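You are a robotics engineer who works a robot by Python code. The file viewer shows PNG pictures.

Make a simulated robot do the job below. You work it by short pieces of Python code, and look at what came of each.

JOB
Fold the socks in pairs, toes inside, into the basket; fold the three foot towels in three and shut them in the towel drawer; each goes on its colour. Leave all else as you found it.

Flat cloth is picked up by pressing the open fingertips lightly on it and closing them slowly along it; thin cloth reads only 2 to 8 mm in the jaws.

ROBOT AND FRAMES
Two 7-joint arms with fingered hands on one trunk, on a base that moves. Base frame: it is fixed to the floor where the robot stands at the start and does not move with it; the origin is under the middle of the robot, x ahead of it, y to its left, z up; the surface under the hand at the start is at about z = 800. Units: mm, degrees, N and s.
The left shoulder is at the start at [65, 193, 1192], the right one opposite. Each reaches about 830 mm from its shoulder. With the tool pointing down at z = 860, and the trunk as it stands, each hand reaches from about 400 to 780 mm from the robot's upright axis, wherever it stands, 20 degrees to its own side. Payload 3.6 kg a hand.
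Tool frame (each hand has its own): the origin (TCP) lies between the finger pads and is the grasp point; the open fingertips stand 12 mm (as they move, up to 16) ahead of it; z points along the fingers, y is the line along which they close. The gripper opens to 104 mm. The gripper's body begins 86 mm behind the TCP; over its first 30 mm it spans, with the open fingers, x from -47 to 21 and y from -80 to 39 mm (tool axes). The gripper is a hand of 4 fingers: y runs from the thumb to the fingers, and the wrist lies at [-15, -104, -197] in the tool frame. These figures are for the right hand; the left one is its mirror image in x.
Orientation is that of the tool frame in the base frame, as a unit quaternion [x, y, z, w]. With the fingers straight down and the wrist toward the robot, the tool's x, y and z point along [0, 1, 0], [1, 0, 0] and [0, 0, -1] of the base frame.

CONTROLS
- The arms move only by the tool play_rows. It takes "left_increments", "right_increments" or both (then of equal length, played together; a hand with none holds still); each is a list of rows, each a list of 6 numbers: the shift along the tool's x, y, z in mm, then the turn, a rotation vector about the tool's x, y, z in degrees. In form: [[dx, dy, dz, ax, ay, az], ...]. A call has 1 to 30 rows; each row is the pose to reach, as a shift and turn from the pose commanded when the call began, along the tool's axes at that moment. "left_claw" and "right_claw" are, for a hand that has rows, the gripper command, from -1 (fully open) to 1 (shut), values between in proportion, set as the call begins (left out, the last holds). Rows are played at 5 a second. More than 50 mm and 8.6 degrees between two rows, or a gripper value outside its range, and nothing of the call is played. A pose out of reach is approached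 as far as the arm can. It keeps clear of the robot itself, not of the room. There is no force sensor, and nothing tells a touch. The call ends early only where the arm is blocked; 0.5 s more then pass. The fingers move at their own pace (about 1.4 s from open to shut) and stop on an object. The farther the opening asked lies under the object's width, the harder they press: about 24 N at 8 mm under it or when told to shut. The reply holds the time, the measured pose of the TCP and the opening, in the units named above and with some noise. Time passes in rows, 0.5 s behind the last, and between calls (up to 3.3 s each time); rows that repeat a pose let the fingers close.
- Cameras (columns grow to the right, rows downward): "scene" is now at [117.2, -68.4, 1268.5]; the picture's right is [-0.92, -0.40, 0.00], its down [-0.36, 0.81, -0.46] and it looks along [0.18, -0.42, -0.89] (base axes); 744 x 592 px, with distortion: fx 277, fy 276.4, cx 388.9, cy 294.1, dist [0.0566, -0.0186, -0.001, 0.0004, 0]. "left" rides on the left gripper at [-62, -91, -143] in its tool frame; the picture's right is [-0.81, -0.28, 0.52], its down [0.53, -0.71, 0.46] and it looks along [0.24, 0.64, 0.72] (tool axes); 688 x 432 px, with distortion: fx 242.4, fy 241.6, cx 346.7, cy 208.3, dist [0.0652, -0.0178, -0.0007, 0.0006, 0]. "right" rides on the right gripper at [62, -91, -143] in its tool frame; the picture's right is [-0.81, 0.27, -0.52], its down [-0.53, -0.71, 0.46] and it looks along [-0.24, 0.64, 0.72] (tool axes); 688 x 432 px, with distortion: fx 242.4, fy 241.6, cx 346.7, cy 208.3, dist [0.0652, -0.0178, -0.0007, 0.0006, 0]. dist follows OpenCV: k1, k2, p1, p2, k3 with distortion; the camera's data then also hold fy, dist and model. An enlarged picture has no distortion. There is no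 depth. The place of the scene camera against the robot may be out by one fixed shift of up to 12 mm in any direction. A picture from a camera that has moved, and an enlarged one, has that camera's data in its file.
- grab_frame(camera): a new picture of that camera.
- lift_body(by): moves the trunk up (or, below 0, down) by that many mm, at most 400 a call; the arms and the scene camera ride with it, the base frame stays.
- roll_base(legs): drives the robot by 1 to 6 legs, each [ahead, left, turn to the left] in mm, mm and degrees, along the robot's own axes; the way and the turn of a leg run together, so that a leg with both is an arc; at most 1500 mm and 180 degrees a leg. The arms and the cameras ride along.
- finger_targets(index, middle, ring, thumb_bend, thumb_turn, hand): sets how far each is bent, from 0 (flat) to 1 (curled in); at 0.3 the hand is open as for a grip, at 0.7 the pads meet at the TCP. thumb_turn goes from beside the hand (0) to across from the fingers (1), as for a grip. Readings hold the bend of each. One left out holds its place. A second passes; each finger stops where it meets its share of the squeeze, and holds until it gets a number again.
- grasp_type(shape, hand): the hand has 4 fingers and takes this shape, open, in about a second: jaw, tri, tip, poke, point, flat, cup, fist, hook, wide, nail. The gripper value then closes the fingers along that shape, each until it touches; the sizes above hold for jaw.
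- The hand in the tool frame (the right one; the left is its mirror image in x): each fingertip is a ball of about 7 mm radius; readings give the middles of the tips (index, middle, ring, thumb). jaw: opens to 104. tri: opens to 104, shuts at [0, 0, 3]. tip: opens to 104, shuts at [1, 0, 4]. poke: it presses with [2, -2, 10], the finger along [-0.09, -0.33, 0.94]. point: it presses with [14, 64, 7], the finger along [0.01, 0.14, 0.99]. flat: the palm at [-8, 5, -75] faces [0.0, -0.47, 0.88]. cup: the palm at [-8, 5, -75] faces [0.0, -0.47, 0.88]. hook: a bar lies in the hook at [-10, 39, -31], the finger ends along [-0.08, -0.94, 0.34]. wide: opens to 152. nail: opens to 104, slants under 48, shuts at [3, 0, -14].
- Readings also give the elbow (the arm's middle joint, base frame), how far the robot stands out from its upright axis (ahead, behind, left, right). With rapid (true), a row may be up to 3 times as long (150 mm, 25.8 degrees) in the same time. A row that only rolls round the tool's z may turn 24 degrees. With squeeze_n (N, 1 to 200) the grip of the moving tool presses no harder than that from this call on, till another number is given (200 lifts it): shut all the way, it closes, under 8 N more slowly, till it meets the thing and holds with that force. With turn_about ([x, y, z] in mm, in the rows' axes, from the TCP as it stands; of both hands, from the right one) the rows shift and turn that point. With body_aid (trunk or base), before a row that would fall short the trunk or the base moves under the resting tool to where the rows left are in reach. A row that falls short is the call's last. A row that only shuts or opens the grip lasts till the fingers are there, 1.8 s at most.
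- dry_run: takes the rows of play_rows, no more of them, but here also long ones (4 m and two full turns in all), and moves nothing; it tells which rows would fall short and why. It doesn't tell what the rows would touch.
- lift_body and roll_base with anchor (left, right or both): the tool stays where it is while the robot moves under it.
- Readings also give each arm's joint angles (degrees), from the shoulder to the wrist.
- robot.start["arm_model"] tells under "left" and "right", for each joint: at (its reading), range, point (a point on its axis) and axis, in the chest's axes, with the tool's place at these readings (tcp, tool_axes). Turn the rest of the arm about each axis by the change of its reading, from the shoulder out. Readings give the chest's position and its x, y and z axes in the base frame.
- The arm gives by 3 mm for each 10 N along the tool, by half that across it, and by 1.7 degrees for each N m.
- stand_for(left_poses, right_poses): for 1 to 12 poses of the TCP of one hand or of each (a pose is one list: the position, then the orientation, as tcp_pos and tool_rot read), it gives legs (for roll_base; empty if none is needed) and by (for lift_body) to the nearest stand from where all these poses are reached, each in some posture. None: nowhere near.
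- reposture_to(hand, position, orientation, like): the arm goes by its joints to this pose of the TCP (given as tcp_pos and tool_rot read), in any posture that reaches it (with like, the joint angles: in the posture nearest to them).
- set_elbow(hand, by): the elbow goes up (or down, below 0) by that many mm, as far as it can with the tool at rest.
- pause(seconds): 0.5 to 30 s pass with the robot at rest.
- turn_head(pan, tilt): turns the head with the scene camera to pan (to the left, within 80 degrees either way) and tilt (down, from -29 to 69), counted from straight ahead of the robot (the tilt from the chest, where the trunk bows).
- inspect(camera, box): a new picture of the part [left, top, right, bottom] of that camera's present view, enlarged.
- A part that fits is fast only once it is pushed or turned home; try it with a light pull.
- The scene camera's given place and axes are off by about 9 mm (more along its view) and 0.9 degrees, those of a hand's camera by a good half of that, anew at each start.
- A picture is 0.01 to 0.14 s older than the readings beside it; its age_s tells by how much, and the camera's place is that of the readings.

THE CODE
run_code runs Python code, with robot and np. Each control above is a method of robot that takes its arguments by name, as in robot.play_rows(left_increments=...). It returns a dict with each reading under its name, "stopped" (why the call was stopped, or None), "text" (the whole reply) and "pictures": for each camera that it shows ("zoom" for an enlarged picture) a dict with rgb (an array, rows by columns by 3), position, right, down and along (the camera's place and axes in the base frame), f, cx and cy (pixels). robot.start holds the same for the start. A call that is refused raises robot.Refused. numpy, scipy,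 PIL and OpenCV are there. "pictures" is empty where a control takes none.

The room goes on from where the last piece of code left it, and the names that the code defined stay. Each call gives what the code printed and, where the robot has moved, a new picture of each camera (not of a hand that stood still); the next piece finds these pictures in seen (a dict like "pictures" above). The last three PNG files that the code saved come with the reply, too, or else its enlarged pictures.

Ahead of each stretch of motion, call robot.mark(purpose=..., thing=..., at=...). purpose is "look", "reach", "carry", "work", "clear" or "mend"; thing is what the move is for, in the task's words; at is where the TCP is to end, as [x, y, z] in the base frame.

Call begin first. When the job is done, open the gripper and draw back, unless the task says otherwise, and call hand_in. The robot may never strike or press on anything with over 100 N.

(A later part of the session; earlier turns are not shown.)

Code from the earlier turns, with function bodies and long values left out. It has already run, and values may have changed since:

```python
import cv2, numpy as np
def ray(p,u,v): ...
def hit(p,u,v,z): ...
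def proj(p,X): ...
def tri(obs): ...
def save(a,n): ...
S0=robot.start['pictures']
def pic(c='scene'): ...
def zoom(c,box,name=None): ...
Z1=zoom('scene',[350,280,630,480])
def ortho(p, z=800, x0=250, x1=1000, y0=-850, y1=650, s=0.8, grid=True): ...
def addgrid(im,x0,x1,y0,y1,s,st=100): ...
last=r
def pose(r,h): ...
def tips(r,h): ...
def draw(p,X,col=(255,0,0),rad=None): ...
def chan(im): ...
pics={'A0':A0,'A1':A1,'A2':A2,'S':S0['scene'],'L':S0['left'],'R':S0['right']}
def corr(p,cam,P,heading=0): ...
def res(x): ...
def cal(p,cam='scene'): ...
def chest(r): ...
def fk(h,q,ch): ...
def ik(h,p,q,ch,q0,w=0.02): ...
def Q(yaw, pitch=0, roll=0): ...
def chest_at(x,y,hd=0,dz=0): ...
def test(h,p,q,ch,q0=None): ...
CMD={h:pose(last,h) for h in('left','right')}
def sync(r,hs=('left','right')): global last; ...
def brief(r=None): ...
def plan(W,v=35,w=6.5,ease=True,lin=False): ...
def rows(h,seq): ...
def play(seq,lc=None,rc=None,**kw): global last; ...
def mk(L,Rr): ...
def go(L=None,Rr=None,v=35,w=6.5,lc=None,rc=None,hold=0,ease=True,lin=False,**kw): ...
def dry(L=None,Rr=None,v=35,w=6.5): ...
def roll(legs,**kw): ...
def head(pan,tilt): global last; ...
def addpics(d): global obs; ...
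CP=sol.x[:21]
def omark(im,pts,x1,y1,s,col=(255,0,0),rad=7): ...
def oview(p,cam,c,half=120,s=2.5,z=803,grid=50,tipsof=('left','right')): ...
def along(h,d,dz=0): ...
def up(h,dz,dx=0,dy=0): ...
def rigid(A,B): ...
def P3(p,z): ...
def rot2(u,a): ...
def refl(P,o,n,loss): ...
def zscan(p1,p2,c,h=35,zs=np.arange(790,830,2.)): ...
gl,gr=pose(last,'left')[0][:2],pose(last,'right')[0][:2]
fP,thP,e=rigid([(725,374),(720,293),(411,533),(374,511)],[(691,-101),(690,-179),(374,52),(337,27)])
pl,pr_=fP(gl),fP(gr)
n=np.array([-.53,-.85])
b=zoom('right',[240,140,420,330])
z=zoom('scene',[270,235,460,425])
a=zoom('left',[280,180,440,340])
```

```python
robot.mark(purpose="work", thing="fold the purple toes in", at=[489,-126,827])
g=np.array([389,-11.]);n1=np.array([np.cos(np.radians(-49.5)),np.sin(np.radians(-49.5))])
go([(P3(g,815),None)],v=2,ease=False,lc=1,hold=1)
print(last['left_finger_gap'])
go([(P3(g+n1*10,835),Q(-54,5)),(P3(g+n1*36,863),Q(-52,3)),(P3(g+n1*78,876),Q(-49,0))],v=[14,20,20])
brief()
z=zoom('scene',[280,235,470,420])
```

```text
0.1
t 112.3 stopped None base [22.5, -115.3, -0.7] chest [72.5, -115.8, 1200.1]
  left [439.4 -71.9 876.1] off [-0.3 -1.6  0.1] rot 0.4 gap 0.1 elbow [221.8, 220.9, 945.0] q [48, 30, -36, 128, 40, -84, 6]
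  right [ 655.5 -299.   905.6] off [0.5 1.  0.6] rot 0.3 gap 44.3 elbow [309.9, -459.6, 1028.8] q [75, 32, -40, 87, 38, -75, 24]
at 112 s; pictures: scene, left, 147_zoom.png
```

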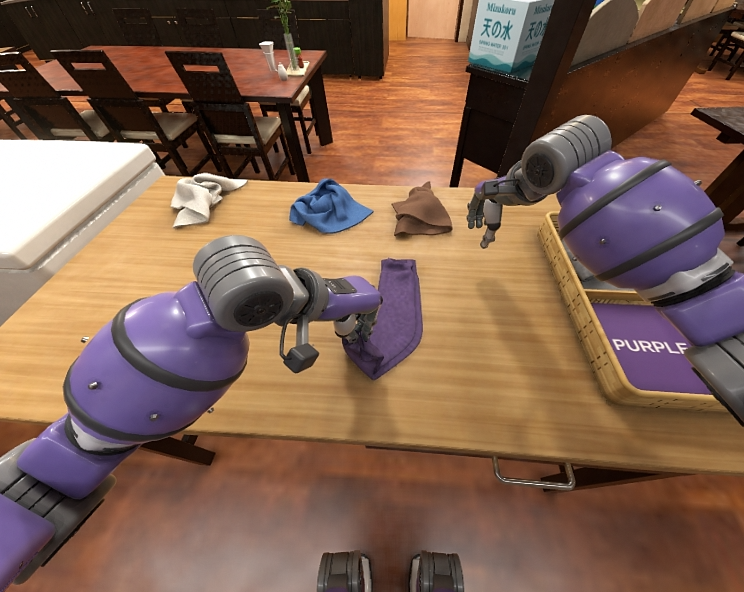

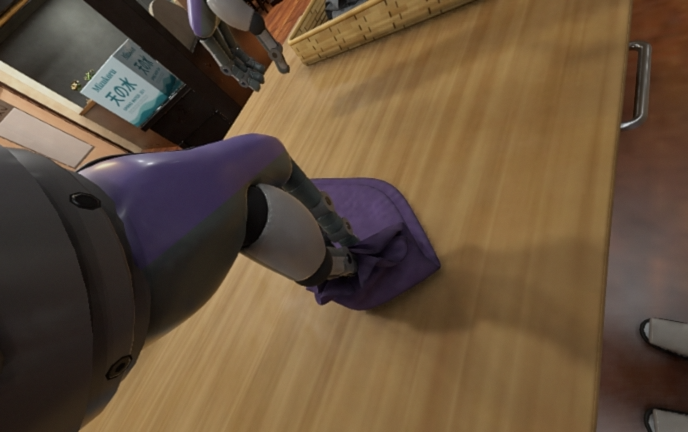

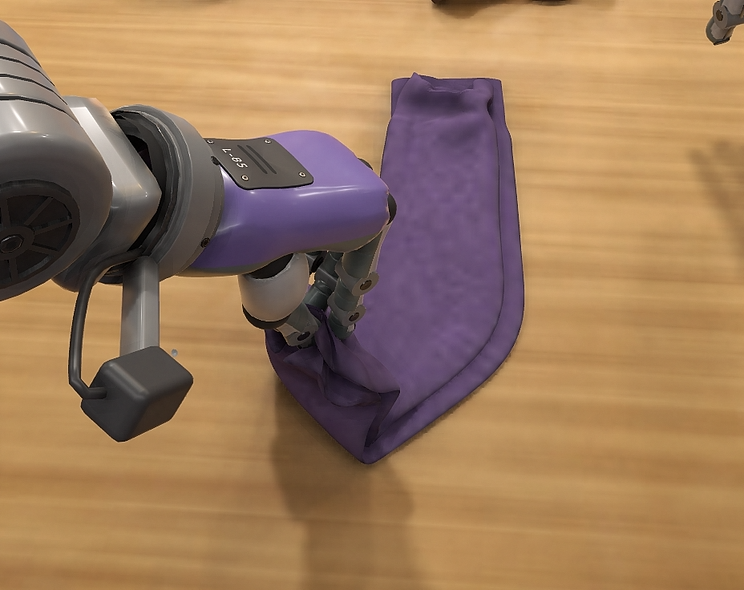

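```python
go([(P3(g+n1*110,863),Q(-46,-8)),(P3(g+n1*131,840),Q(-44,-15)),(P3(g+n1*138,827),Q(-43,-17))],v=[20,18,12])
robot.mark(purpose="clear", thing="purple toes", at=[420,170,900])
go([(P3(g+n1*158,829),Q(-43,-12)),(P3(g+n1*178,838),Q(-43,-8)),(P3(g+n1*180,875),Q(-43,-4))],v=[7,10,20],lc=0.25,ease=False)
robot.mark(purpose="reach", thing="cuffs of the purple socks", at=[668,-133,812])
go([((480,-10,900),Q(-44,0)),((440,130,900),Q(-45,0)),((430,190,900),Q(-45,0))],[((657,-275,900),Q(6)),((664,-175,880),Q(2,-3)),((668,-134,845),Q(0,-3.5))],v=[40,40,25],rc=0.2)
brief()
z=zoom('scene',[310,245,470,400]);b=zoom('right',[240,140,420,330])
save(np.hstack([oview(z,'scene',(545,-100),(160,130),2.8,z=808),oview(b,'right',(645,-140),(64,76),7,z=804)]),'o1.png')
```

```text
t 118.7 stopped None base [22.5, -115.3, -0.7] chest [72.5, -115.9, 1200.3]
  left [429.  187.5 901. ] off [-1.  -2.5  1. ] rot 0.2 gap 39.7 elbow [90.7, 351.1, 1038.1] q [15, 60, 13, 120, 79, -70, -25]
  right [ 667.7 -133.5  845.7] off [-0.3  0.5  0.7] rot 0.2 gap 41.5 elbow [347.8, -324.9, 1016.9] q [78, 6, -49, 67, 19, -75, 42]
at 119 s; pictures: scene, right, left, o1.png
```

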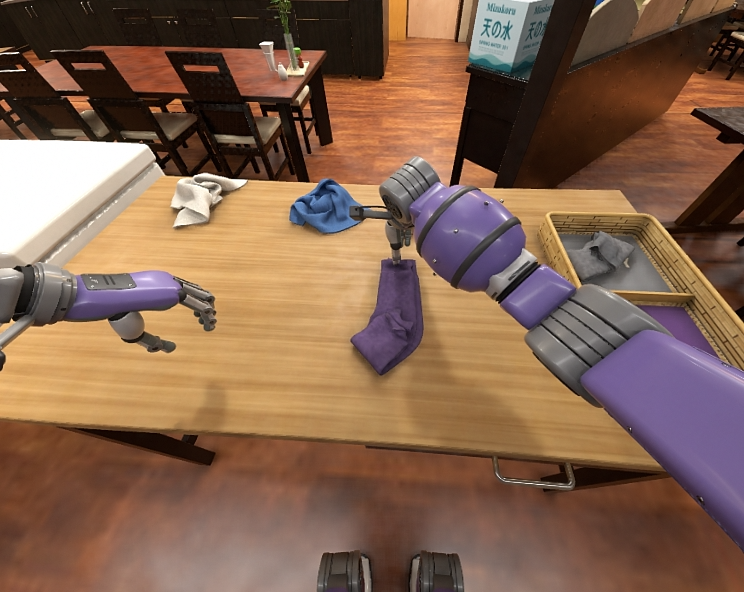

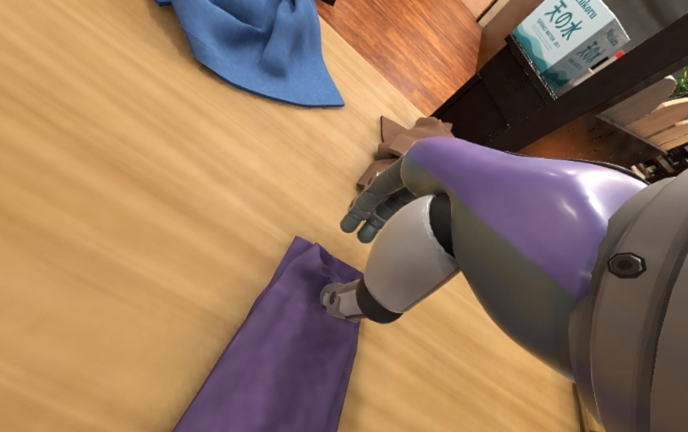

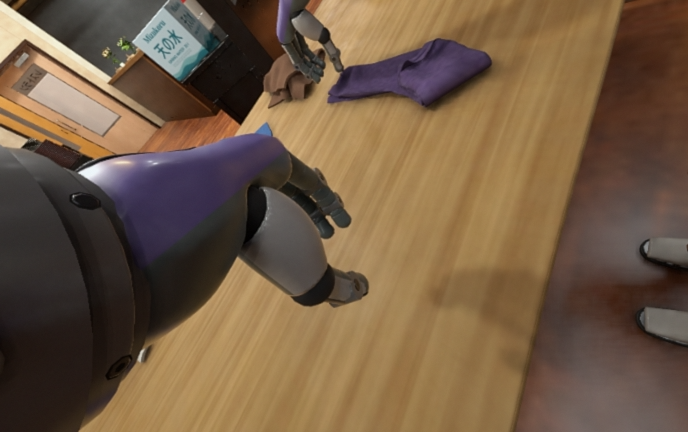

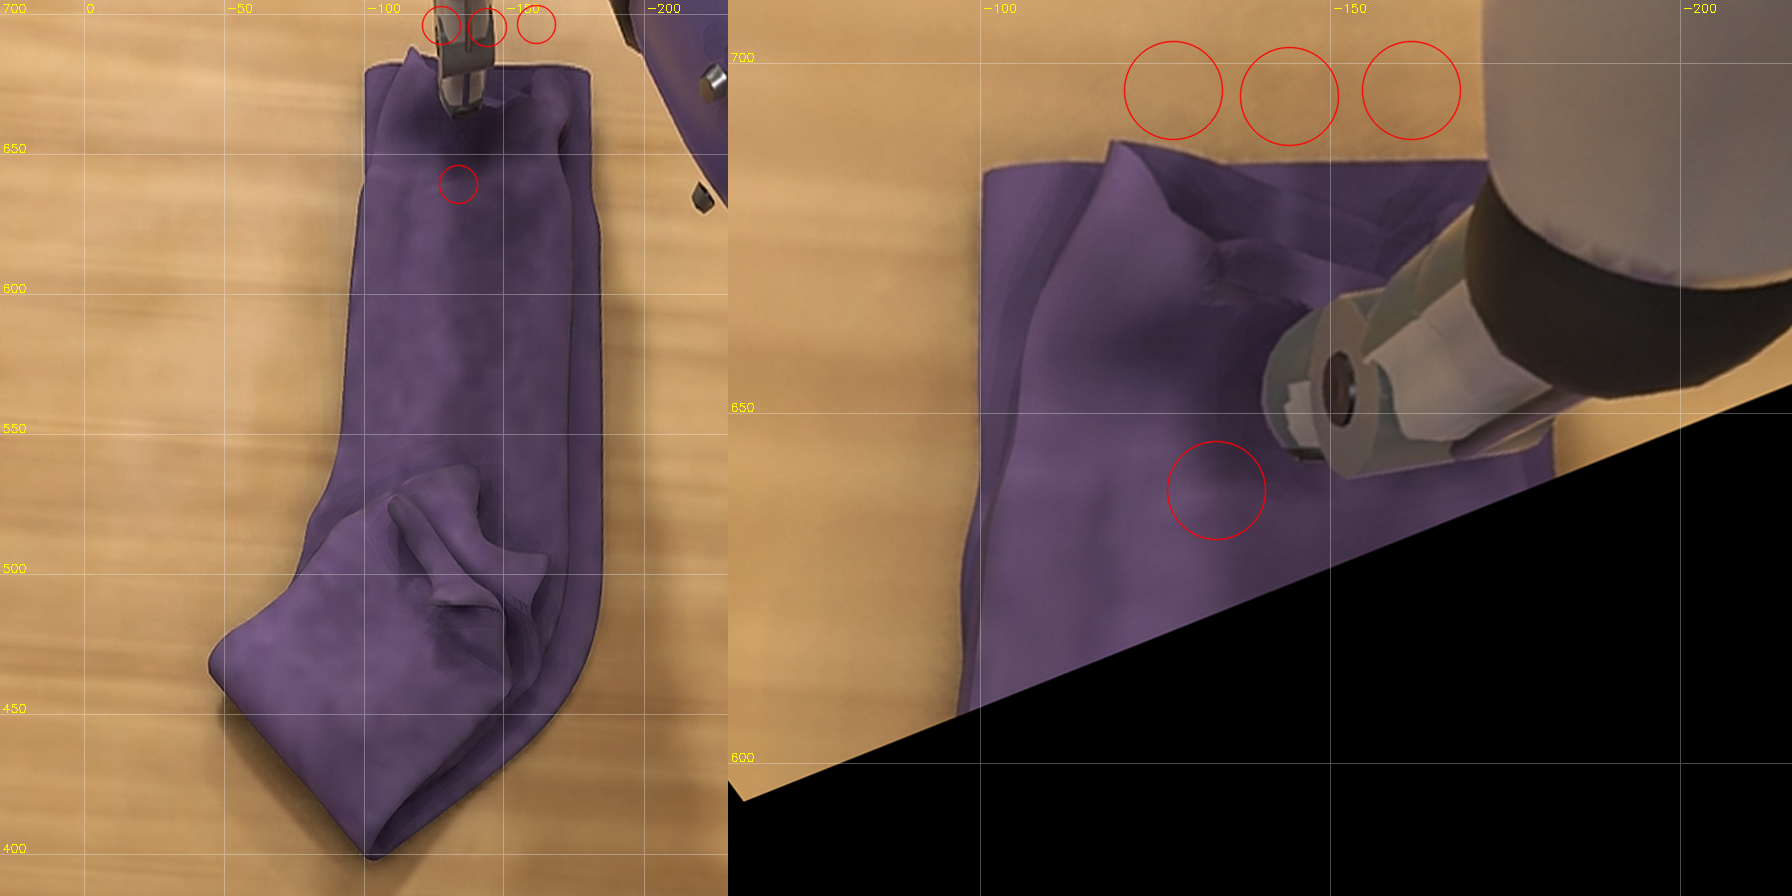

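```python
go(Rr=[((668,-134,822),Q(0,-3.5)),((668,-134,812),None)],v=[15,6])
go(Rr=[(along('right',-20,0.5),None)],v=7,ease=False,rc=1,hold=3,squeeze_n=24)
brief();print(tips(last,'right'))
b=zoom('right',[270,190,410,330])
assert last['right_finger_gap']<8
robot.mark(purpose="work", thing="fold the purple cuffs over the toes", at=[475,-113,834])
g=np.array([648,-134.]);n2=np.array([np.cos(np.radians(173)),np.sin(np.radians(173))])
go(Rr=[(P3(g+n2*8,834),Q(-1,-2)),(P3(g+n2*36,866),Q(-3,1)),(P3(g+n2*85,886),Q(-6,6))],v=[14,20,20])
brief()
a=zoom('left',[300,10,500,140])
```

```text
t 121.7 stopped None base [22.5, -115.3, -0.7] chest [72.1, -115.8, 1200.4]
  left [428.7 187.4 900.9] off [-1.3 -2.6  0.9] rot 0.3 gap 39.7 elbow [90.7, 351.1, 1038.1] q [15, 60, 13, 120, 79, -70, -24]
  right [ 648.  -132.5  813.6] off [0.  1.5 1.1] rot 0.4 gap 0.8 elbow [333.1, -330.3, 997.2] q [74, 8, -52, 70, 18, -74, 45]
[[ 654.055 -126.756  808.512]
 [ 653.365 -142.961  808.459]
 [ 654.181 -160.657  813.121]
 [ 632.556 -132.608  810.154]]
t 123.8 stopped None base [22.5, -115.3, -0.7] chest [73.5, -114.6, 1201.2]
  left [429.  187.4 900.7] off [-1.  -2.6  0.7] rot 0.3 gap 39.7 elbow [90.7, 351.1, 1038.1] q [15, 60, 13, 120, 79, -70, -24]
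  right [ 563.8 -123.2  886.7] off [0.2 0.4 0.7] rot 0.1 gap 0.0 elbow [303.6, -359.5, 974.1] q [67, 14, -55, 105, 5, -96, 60]
at 124 s; pictures: scene, right, 157_zoom.png, 159_zoom.png
```

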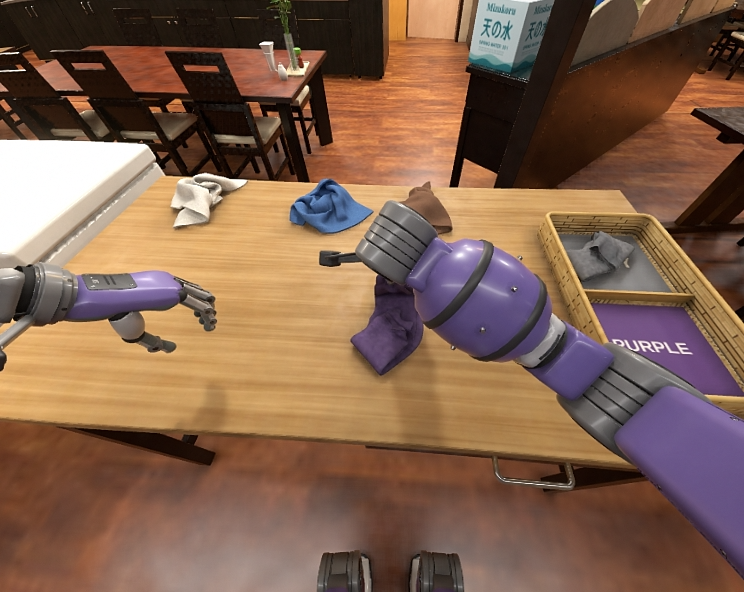

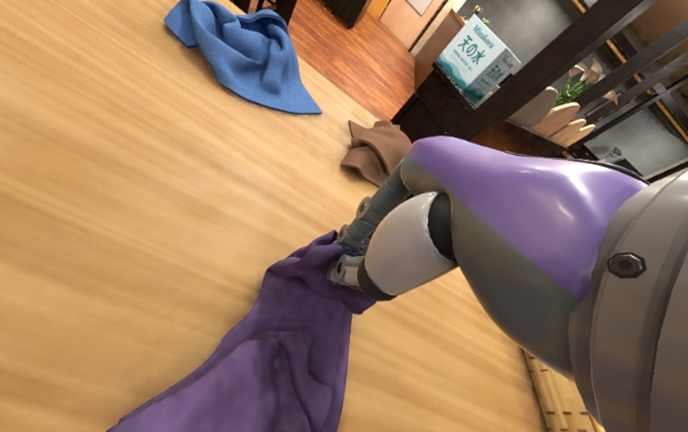

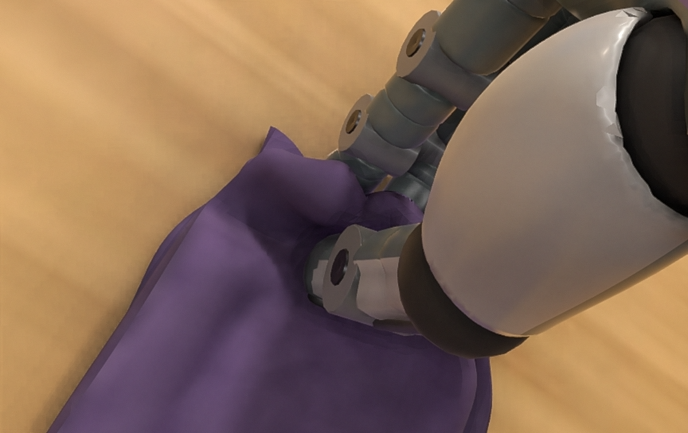

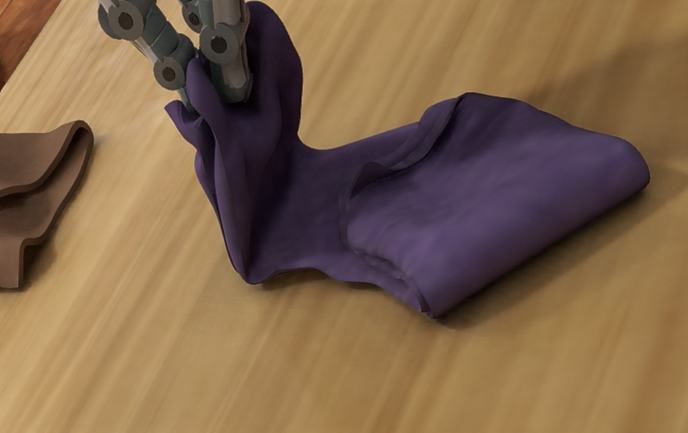

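```python
go(Rr=[(P3(g+n2*130,876),Q(-8,10)),(P3(g+n2*164,852),Q(-11,12)),(P3(g+n2*174,835),Q(-12,10))],v=[20,18,12])
a=zoom('left',[330,10,520,130])
go(Rr=[(P3(g+n2*204,836),Q(-10,-1)),(P3(g+n2*262,835),Q(-6,-4)),(P3(g+n2*275,862),Q(0,0))],v=[7,12,16],rc=-0.3,ease=False)
brief()
a=zoom('left',[330,10,520,130]);b=zoom('right',[220,130,440,350])
```

```text
t 128.8 stopped None base [22.5, -115.2, -0.7] chest [73.5, -114.5, 1201.0]
  left [428.9 187.4 900.7] off [-1.1 -2.6  0.7] rot 0.3 gap 39.7 elbow [90.7, 351.1, 1038.1] q [15, 60, 13, 120, 79, -70, -24]
  right [ 373.9 -100.5  861.6] off [-1.1 -0.  -0.4] rot 0.4 gap 65.9 elbow [236.9, -367.6, 922.4] q [52, 16, -67, 133, -4, -113, 66]
at 129 s; pictures: scene, right, 162_zoom.png, 164_zoom.png, 165_zoom.png
```

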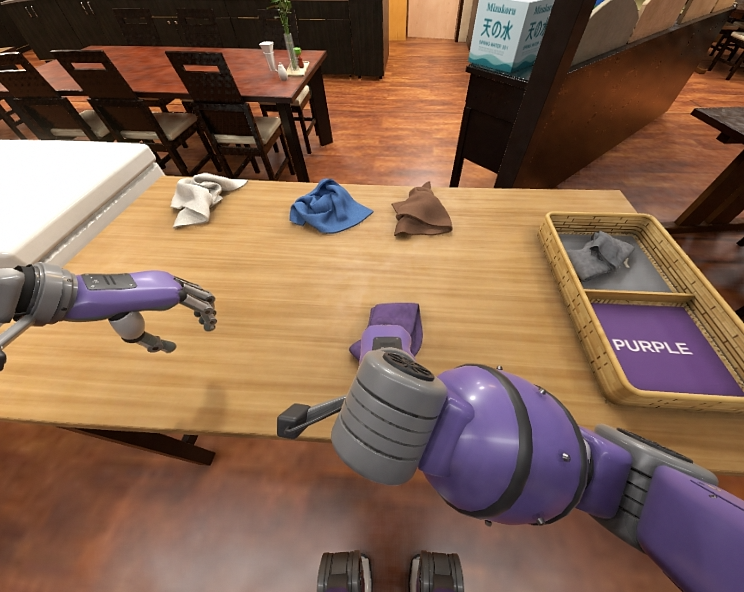

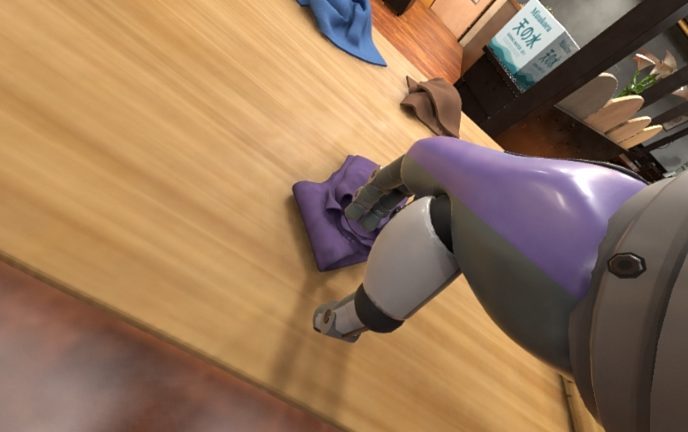

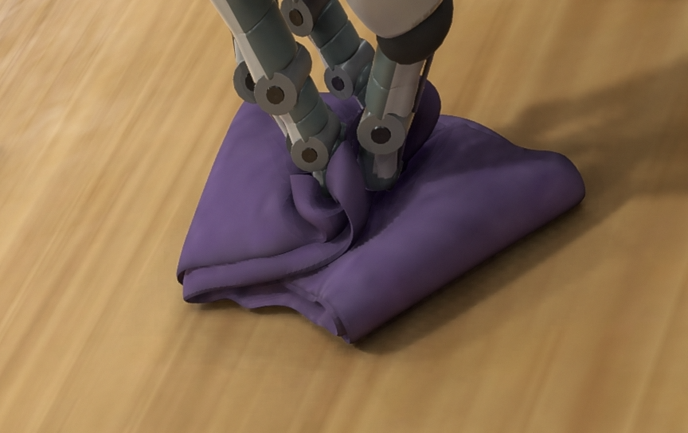

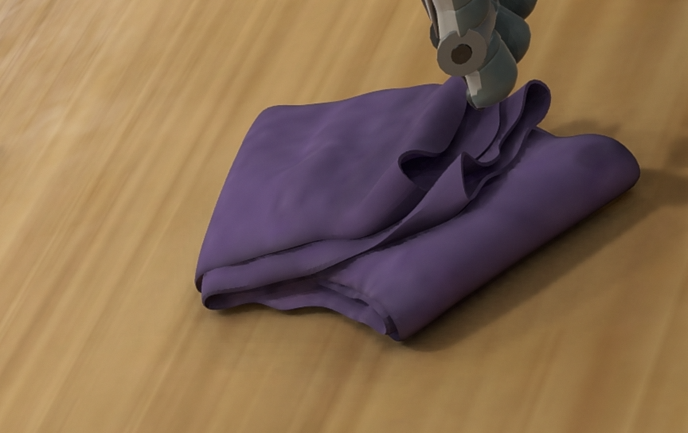

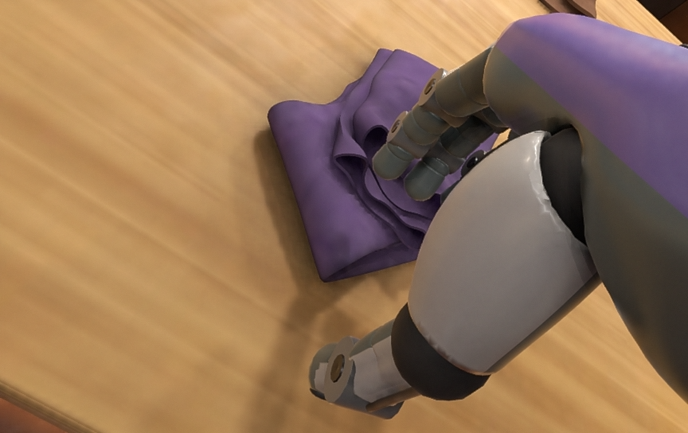

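```python
a=zoom('left',[370,20,490,110]);b=zoom('right',[280,140,410,280])
ca,cb=cal(a,'left'),cal(b,'right')
save(np.hstack([oview(b,'right',(470,-110),(80,80),5,z=818,grid=20),oview(a,'left',(470,-110),(80,80),5,z=818,grid=20)]),'o1.png')
save(np.hstack([a['rgb'],b['rgb']]),'z.png')
```

```text
at 129 s; pictures: o1.png, z.png
```

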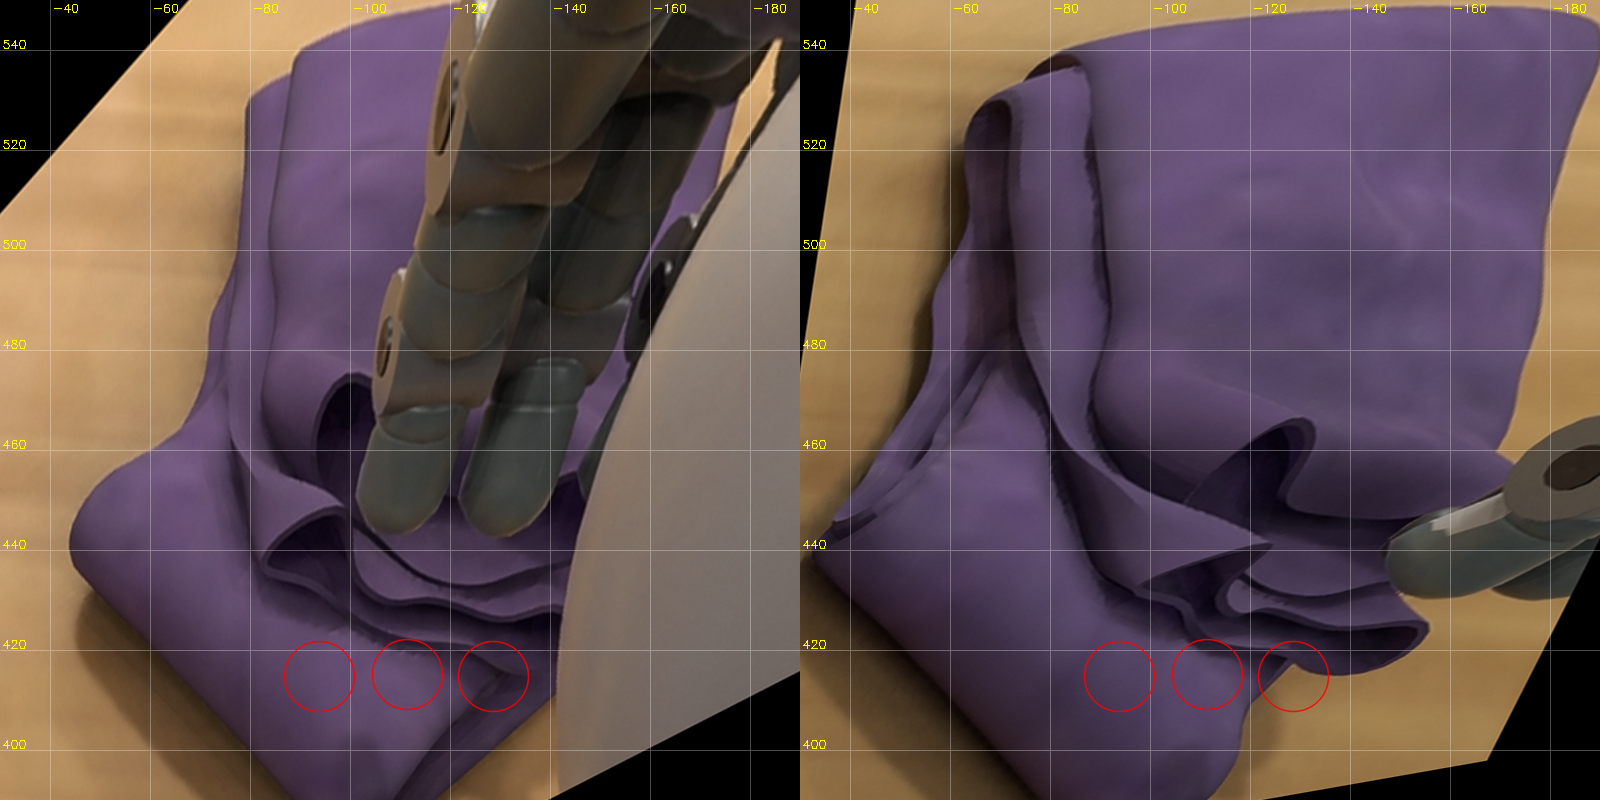

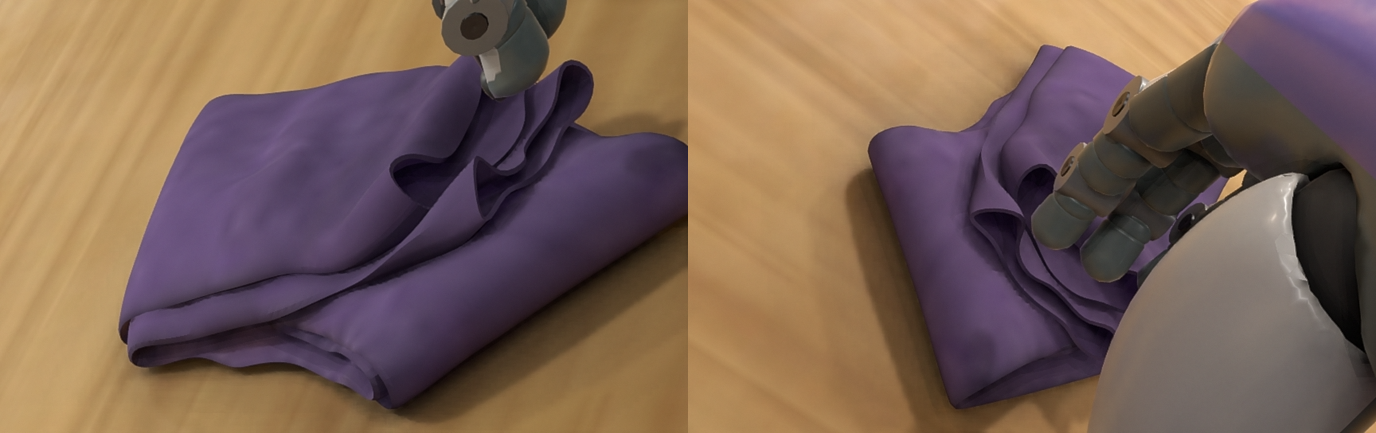

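```python
robot.mark(purpose="work", thing="stroke the purple cuffs flat over the toes", at=[368,-98,830])
go(Rr=[((430,-108,858),Q(-3,-3)),((452,-110,845),Q(-5,-5)),((450,-110,831),Q(-5,-5)),((410,-105,830),None),((368,-99,830),Q(-2,-4)),((362,-100,858),Q(3,0))],v=[22,14,8,12,12,16])
a=zoom('left',[370,20,510,120])
robot.mark(purpose="reach", thing="folded purple pair", at=[455,-105,816])
go(Rr=[((405,-110,876),Q(35,-2)),((455,-115,876),Q(75,-5))],v=25,w=8,rc=-0.5)
brief()
z=zoom('scene',[330,285,450,405]);b=zoom('right',[180,130,440,390])
save(np.hstack([oview(z,'scene',(450,-110),(100,100),4,z=812,grid=20),oview(b,'right',(450,-110),(100,100),4,z=812,grid=20)]),'o1.png');save(a['rgb'],'z.png')
```

```text
t 134.9 stopped None base [22.5, -115.3, -0.7] chest [71.5, -114.6, 1201.1]
  left [429.  187.5 900.7] off [-1.  -2.5  0.7] rot 0.3 gap 39.7 elbow [90.7, 351.1, 1038.1] q [15, 60, 13, 120, 79, -70, -24]
  right [ 455.  -114.6  876.4] off [0.  0.4 0.4] rot 0.3 gap 75.2 elbow [306.7, -445.6, 1012.3] q [73, 30, -58, 111, 63, -76, -10]
at 135 s; pictures: scene, right, o1.png, z.png
```

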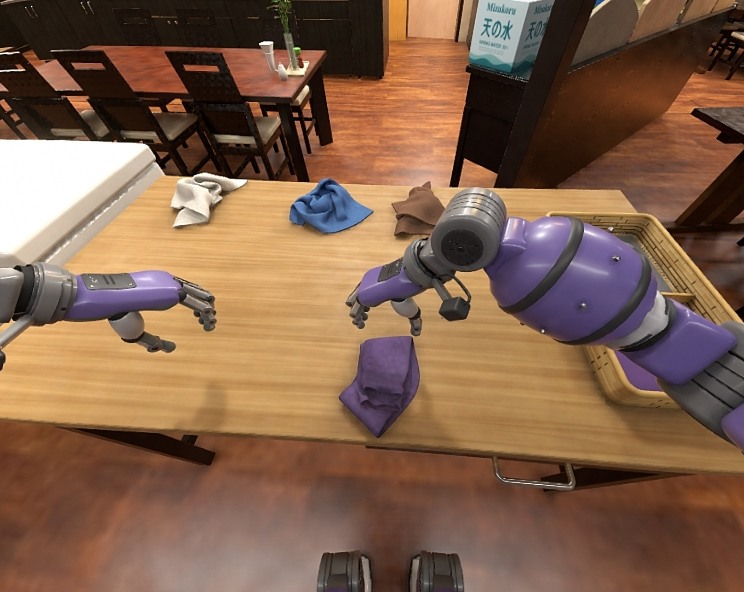

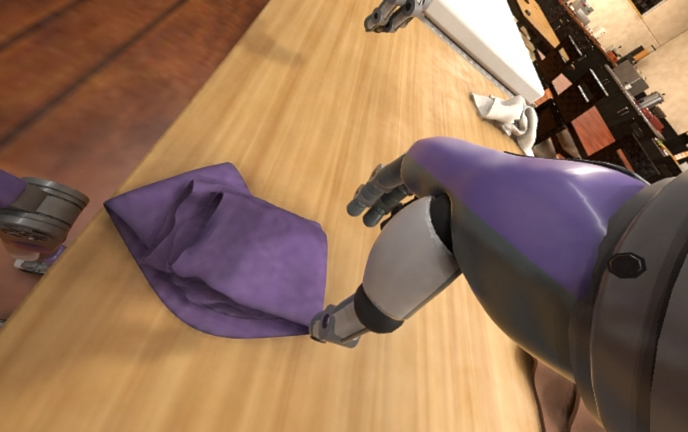

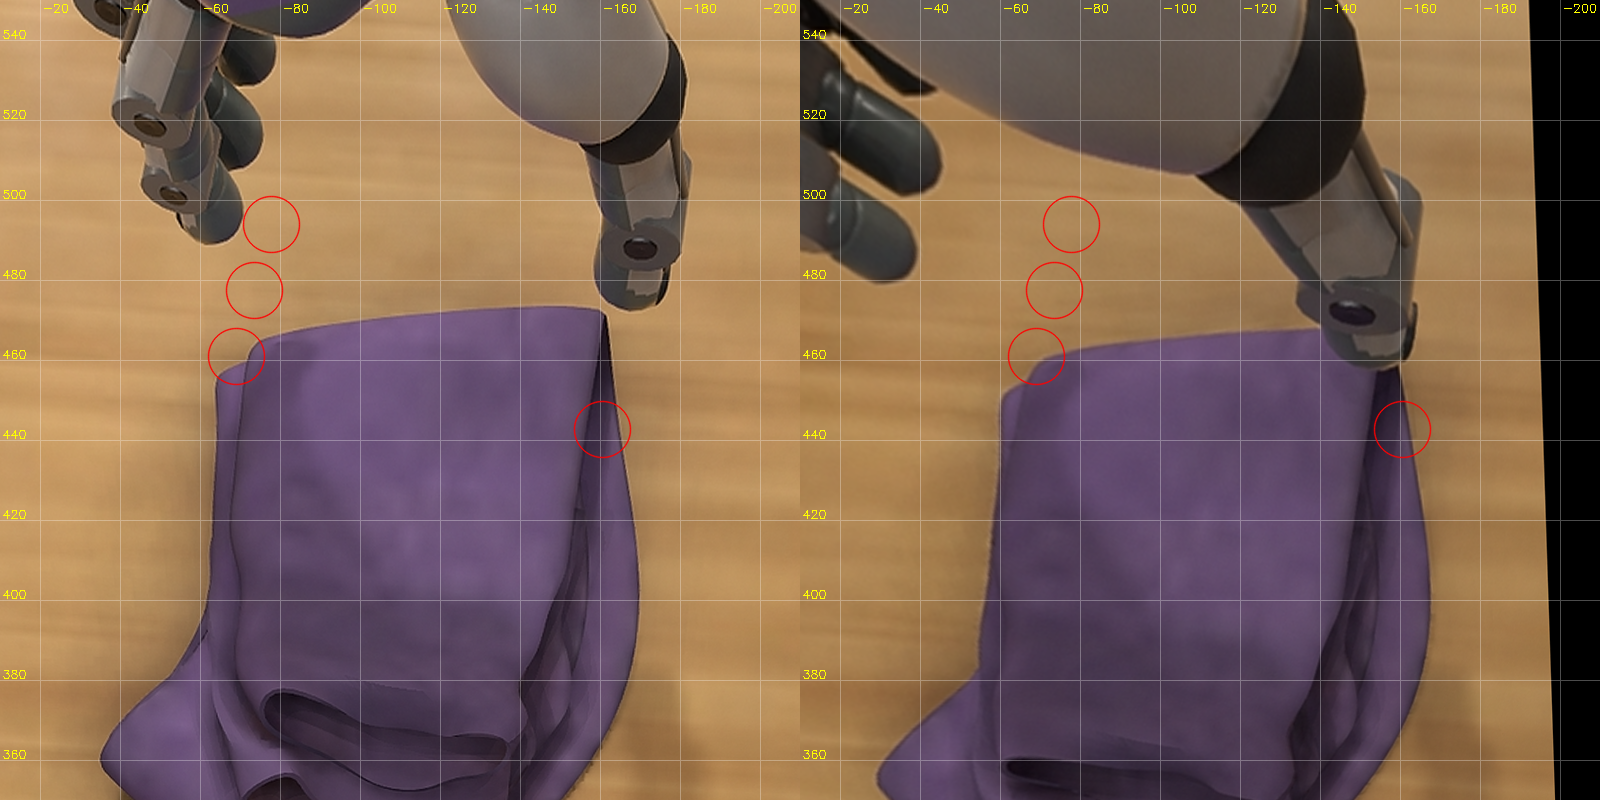

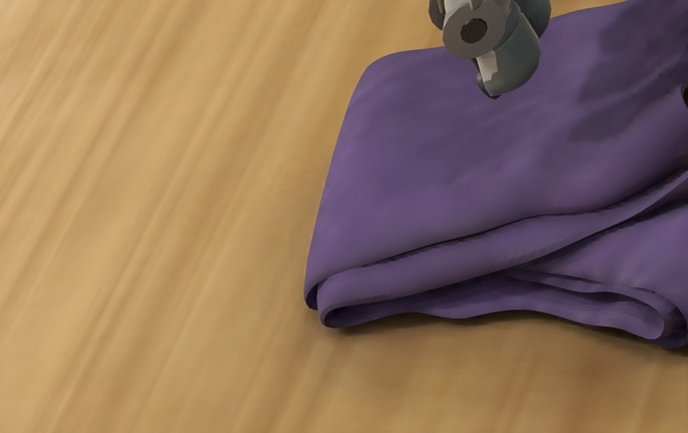

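```python
go(Rr=[((402,-93,860),Q(87,-7)),((395,-91,832),Q(88,-8)),((395,-91,817),None)],v=[22,15,7],w=8)
print(tips(last,'right'))
go(Rr=[(along('right',-24,-1.5),Q(88,-12)),(along('right',-32,1.5),Q(88,-13))],v=[7,4],ease=False,rc=1,hold=3,squeeze_n=24)
brief();print(tips(last,'right'))
b=zoom('right',[200,150,420,370]);a=zoom('left',[400,10,570,140])
```

```text
[[ 389.445  -45.291  807.501]
 [ 406.437  -45.817  806.895]
 [ 423.535  -46.114  811.001]
 [ 392.379 -137.82   821.274]]
t 139.3 stopped None base [22.5, -115.3, -0.7] chest [71.3, -114.6, 1201.4]
  left [428.9 187.7 900.6] off [-1.1 -2.3  0.6] rot 0.3 gap 39.7 elbow [90.7, 351.1, 1038.1] q [15, 60, 13, 120, 79, -70, -24]
  right [ 393.4 -123.4  819.3] off [-0.5 -0.4  0.8] rot 0.4 gap 26.0 elbow [295.7, -443.6, 996.7] q [71, 30, -68, 114, 60, -78, -17]
[[ 387.478 -104.89   810.583]
 [ 404.338 -106.341  811.882]
 [ 421.316 -110.231  815.994]
 [ 392.745 -145.125  821.593]]
at 139 s; pictures: scene, right, 177_zoom.png, 178_zoom.png
```

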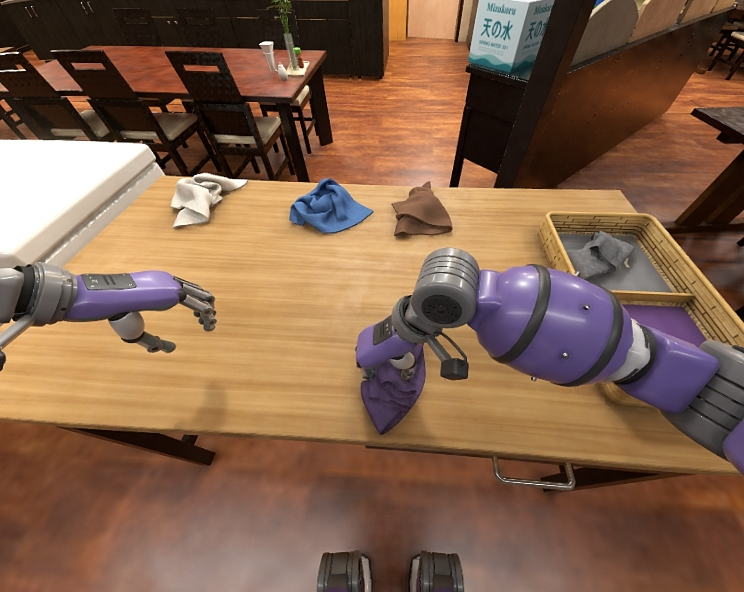

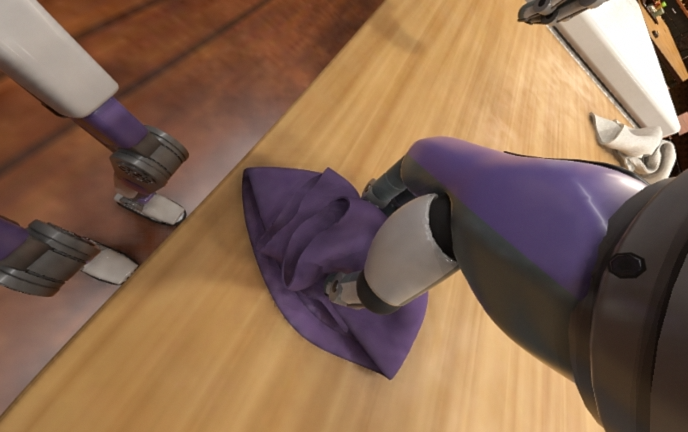

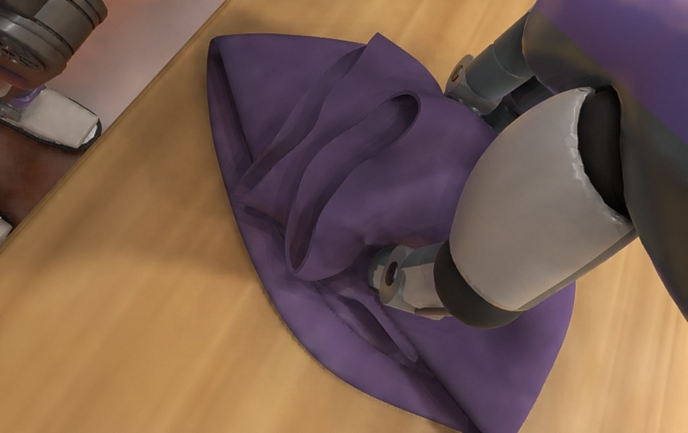

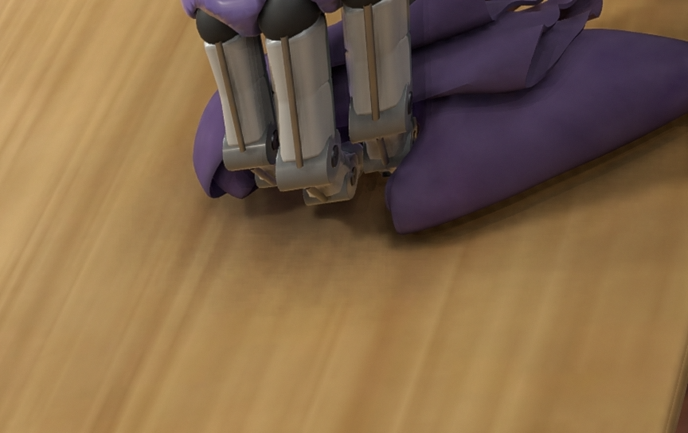

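```python
go(Rr=[up('right',2)],v=2,ease=False,rc=1,hold=2)
print(last['right_finger_gap'],tips(last,'right'))
robot.mark(purpose="carry", thing="folded purple pair", at=[455,-590,826])
go(Rr=[up('right',20),(CMD['right'][0]+np.array([25,-60,125]),Q(80,-10))],v=[10,25])
brief()
b=zoom('right',[200,150,440,410]);z=zoom('scene',[370,260,520,410])
yd=np.array([np.cos(np.radians(50)),np.sin(np.radians(50))]);tg=np.array([450,-598.])
W=[(P3((440,-420),950),Q(65,-8)),(P3(tg-yd*35,935),Q(50,-8)),(P3(tg-yd*35,868),Q(50,-8)),(P3(tg-yd*12,838),Q(50,-9)),(P3(tg,826),Q(50,-10)),(P3(tg+yd*30,826),Q(50,-8))]
dry(Rr=W)
```

```text
0.0 [[ 387.76  -117.019  816.129]
 [ 402.893 -119.688  815.762]
 [ 422.157 -120.682  821.051]
 [ 392.093 -140.404  822.121]]
t 144.4 stopped None base [22.5, -115.3, -0.7] chest [71.4, -114.6, 1201.4]
  left [429.4 188.2 899.5] off [-0.6 -1.8 -0.5] rot 0.3 gap 39.7 elbow [90.7, 351.1, 1038.1] q [15, 60, 13, 120, 79, -70, -24]
  right [ 419.5 -180.6  946.5] off [0.6 2.4 1. ] rot 0.3 gap 0.0 elbow [303.2, -494.9, 1054.2] q [79, 40, -53, 122, 77, -86, -10]
every row is in reach
right fingertips at the last pose, as now bent (base frame): [[469.0, -566.0, 820.0], [480.0, -578.0, 821.0], [493.0, -590.0, 825.0], [459.0, -588.0, 825.0]]
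at 145 s; pictures: scene, right, 182_zoom.png, 183_zoom.png
```

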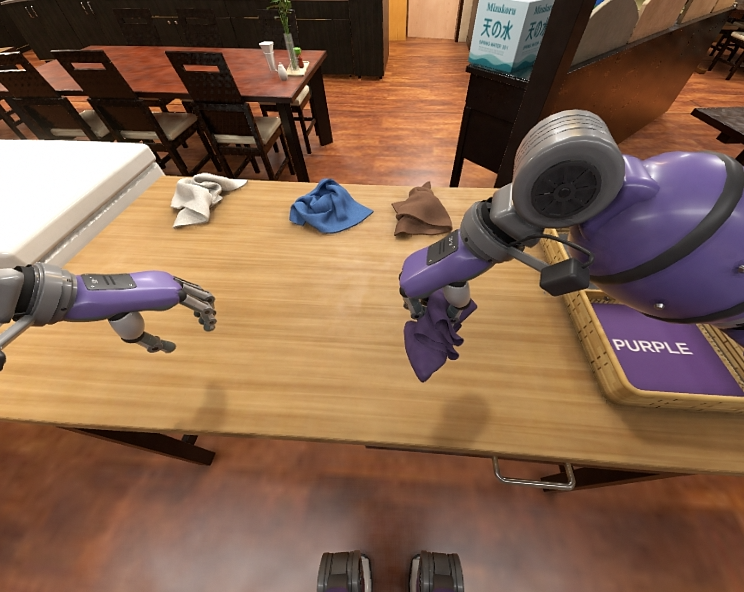

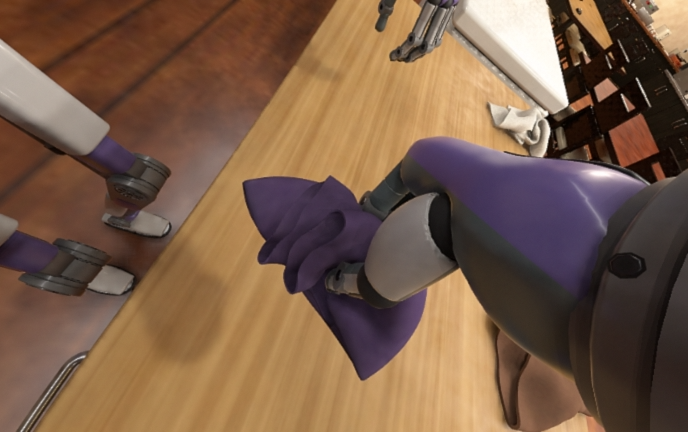

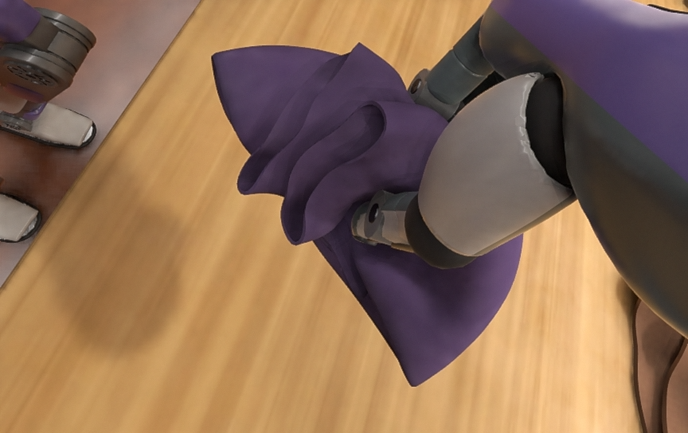

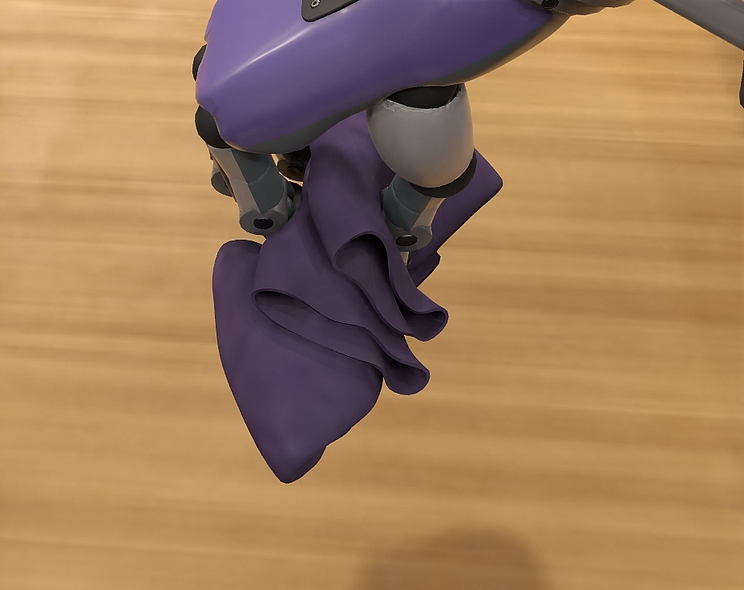

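```python
go(Rr=W[:5],v=[38,35,22,12,10])
brief()
robot.mark(purpose="clear", thing="folded purple pair", at=[450,-590,930])
go(Rr=[(P3(tg+yd*28,826),Q(50,-7))],v=7,ease=False,rc=-0.3,hold=1)
go(Rr=[(P3(tg+yd*28,860),Q(50,-3)),(P3(tg+yd*20,935),Q(45,0))],v=[15,30])
brief()
b=zoom('right',[150,130,460,410]);z=zoom('scene',[540,200,744,420])
```

```text
t 149.9 stopped None base [22.5, -115.3, -0.7] chest [71.4, -114.5, 1200.6]
  left [429.4 188.3 899.8] off [-0.6 -1.7 -0.2] rot 0.2 gap 39.7 elbow [90.7, 351.1, 1038.1] q [15, 60, 13, 120, 79, -70, -24]
  right [ 451.3 -597.7  826.8] off [1.3 0.3 0.8] rot 0.4 gap 0.0 elbow [144.0, -613.3, 1126.3] q [56, 78, -46, 78, 108, -59, -65]
t 153.0 stopped None base [22.5, -115.3, -0.7] chest [71.6, -114.6, 1200.6]
  left [429.5 188.3 899.6] off [-0.5 -1.7 -0.4] rot 0.3 gap 39.7 elbow [92.4, 350.0, 1035.6] q [15, 60, 13, 120, 79, -70, -24]
  right [ 464.1 -581.9  936. ] off [1.2 0.8 1. ] rot 0.3 gap 66.6 elbow [121.3, -620.9, 1179.6] q [56, 88, -38, 86, 120, -59, -60]
at 153 s; pictures: scene, right, 189_zoom.png, 190_zoom.png
```

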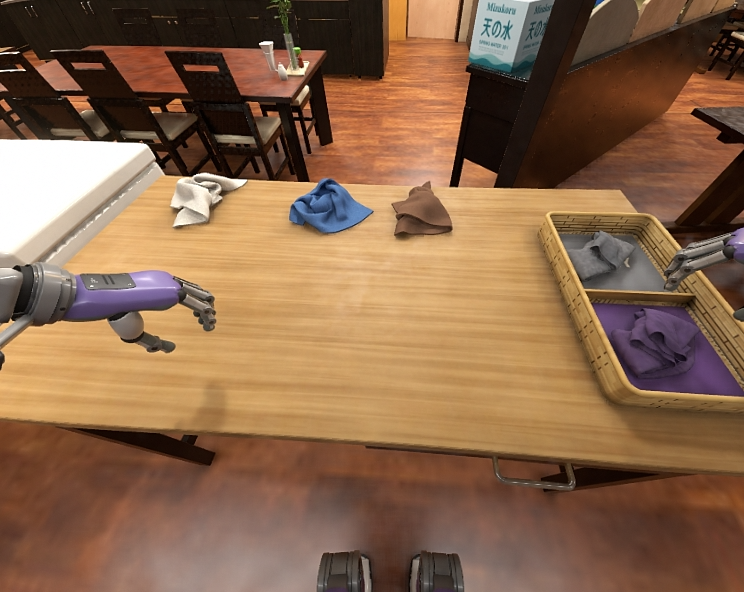

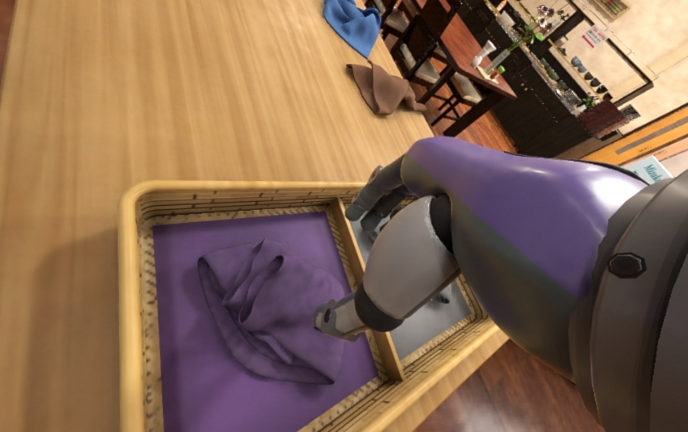

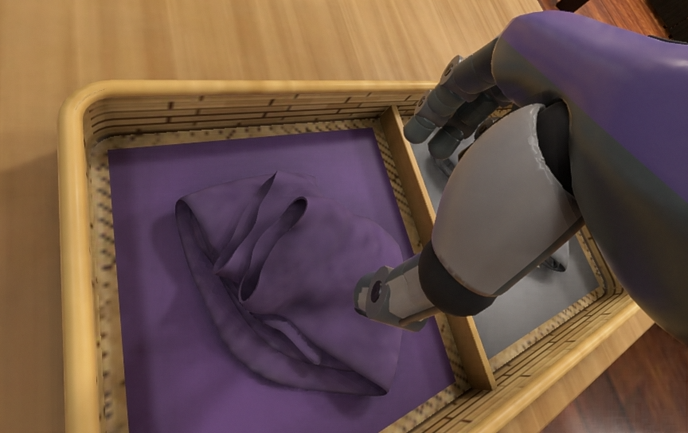

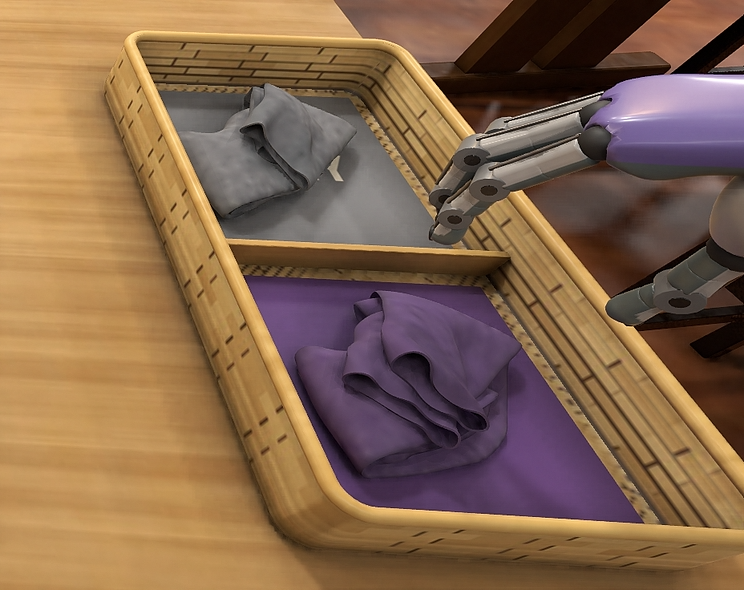

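```python
H1=zoom('scene',[470,430,610,520]);H2=zoom('scene',[340,410,480,500])
cZ1=corr(Z1,'scene',CP,0);cR2=corr(pics['R2'],'right',CP,0);cR=corr(S0['right'],'right',CP,0)
save(np.hstack([H1['rgb'],H2['rgb']]),'z.png')
```

```text
at 153 s; pictures: z.png
```

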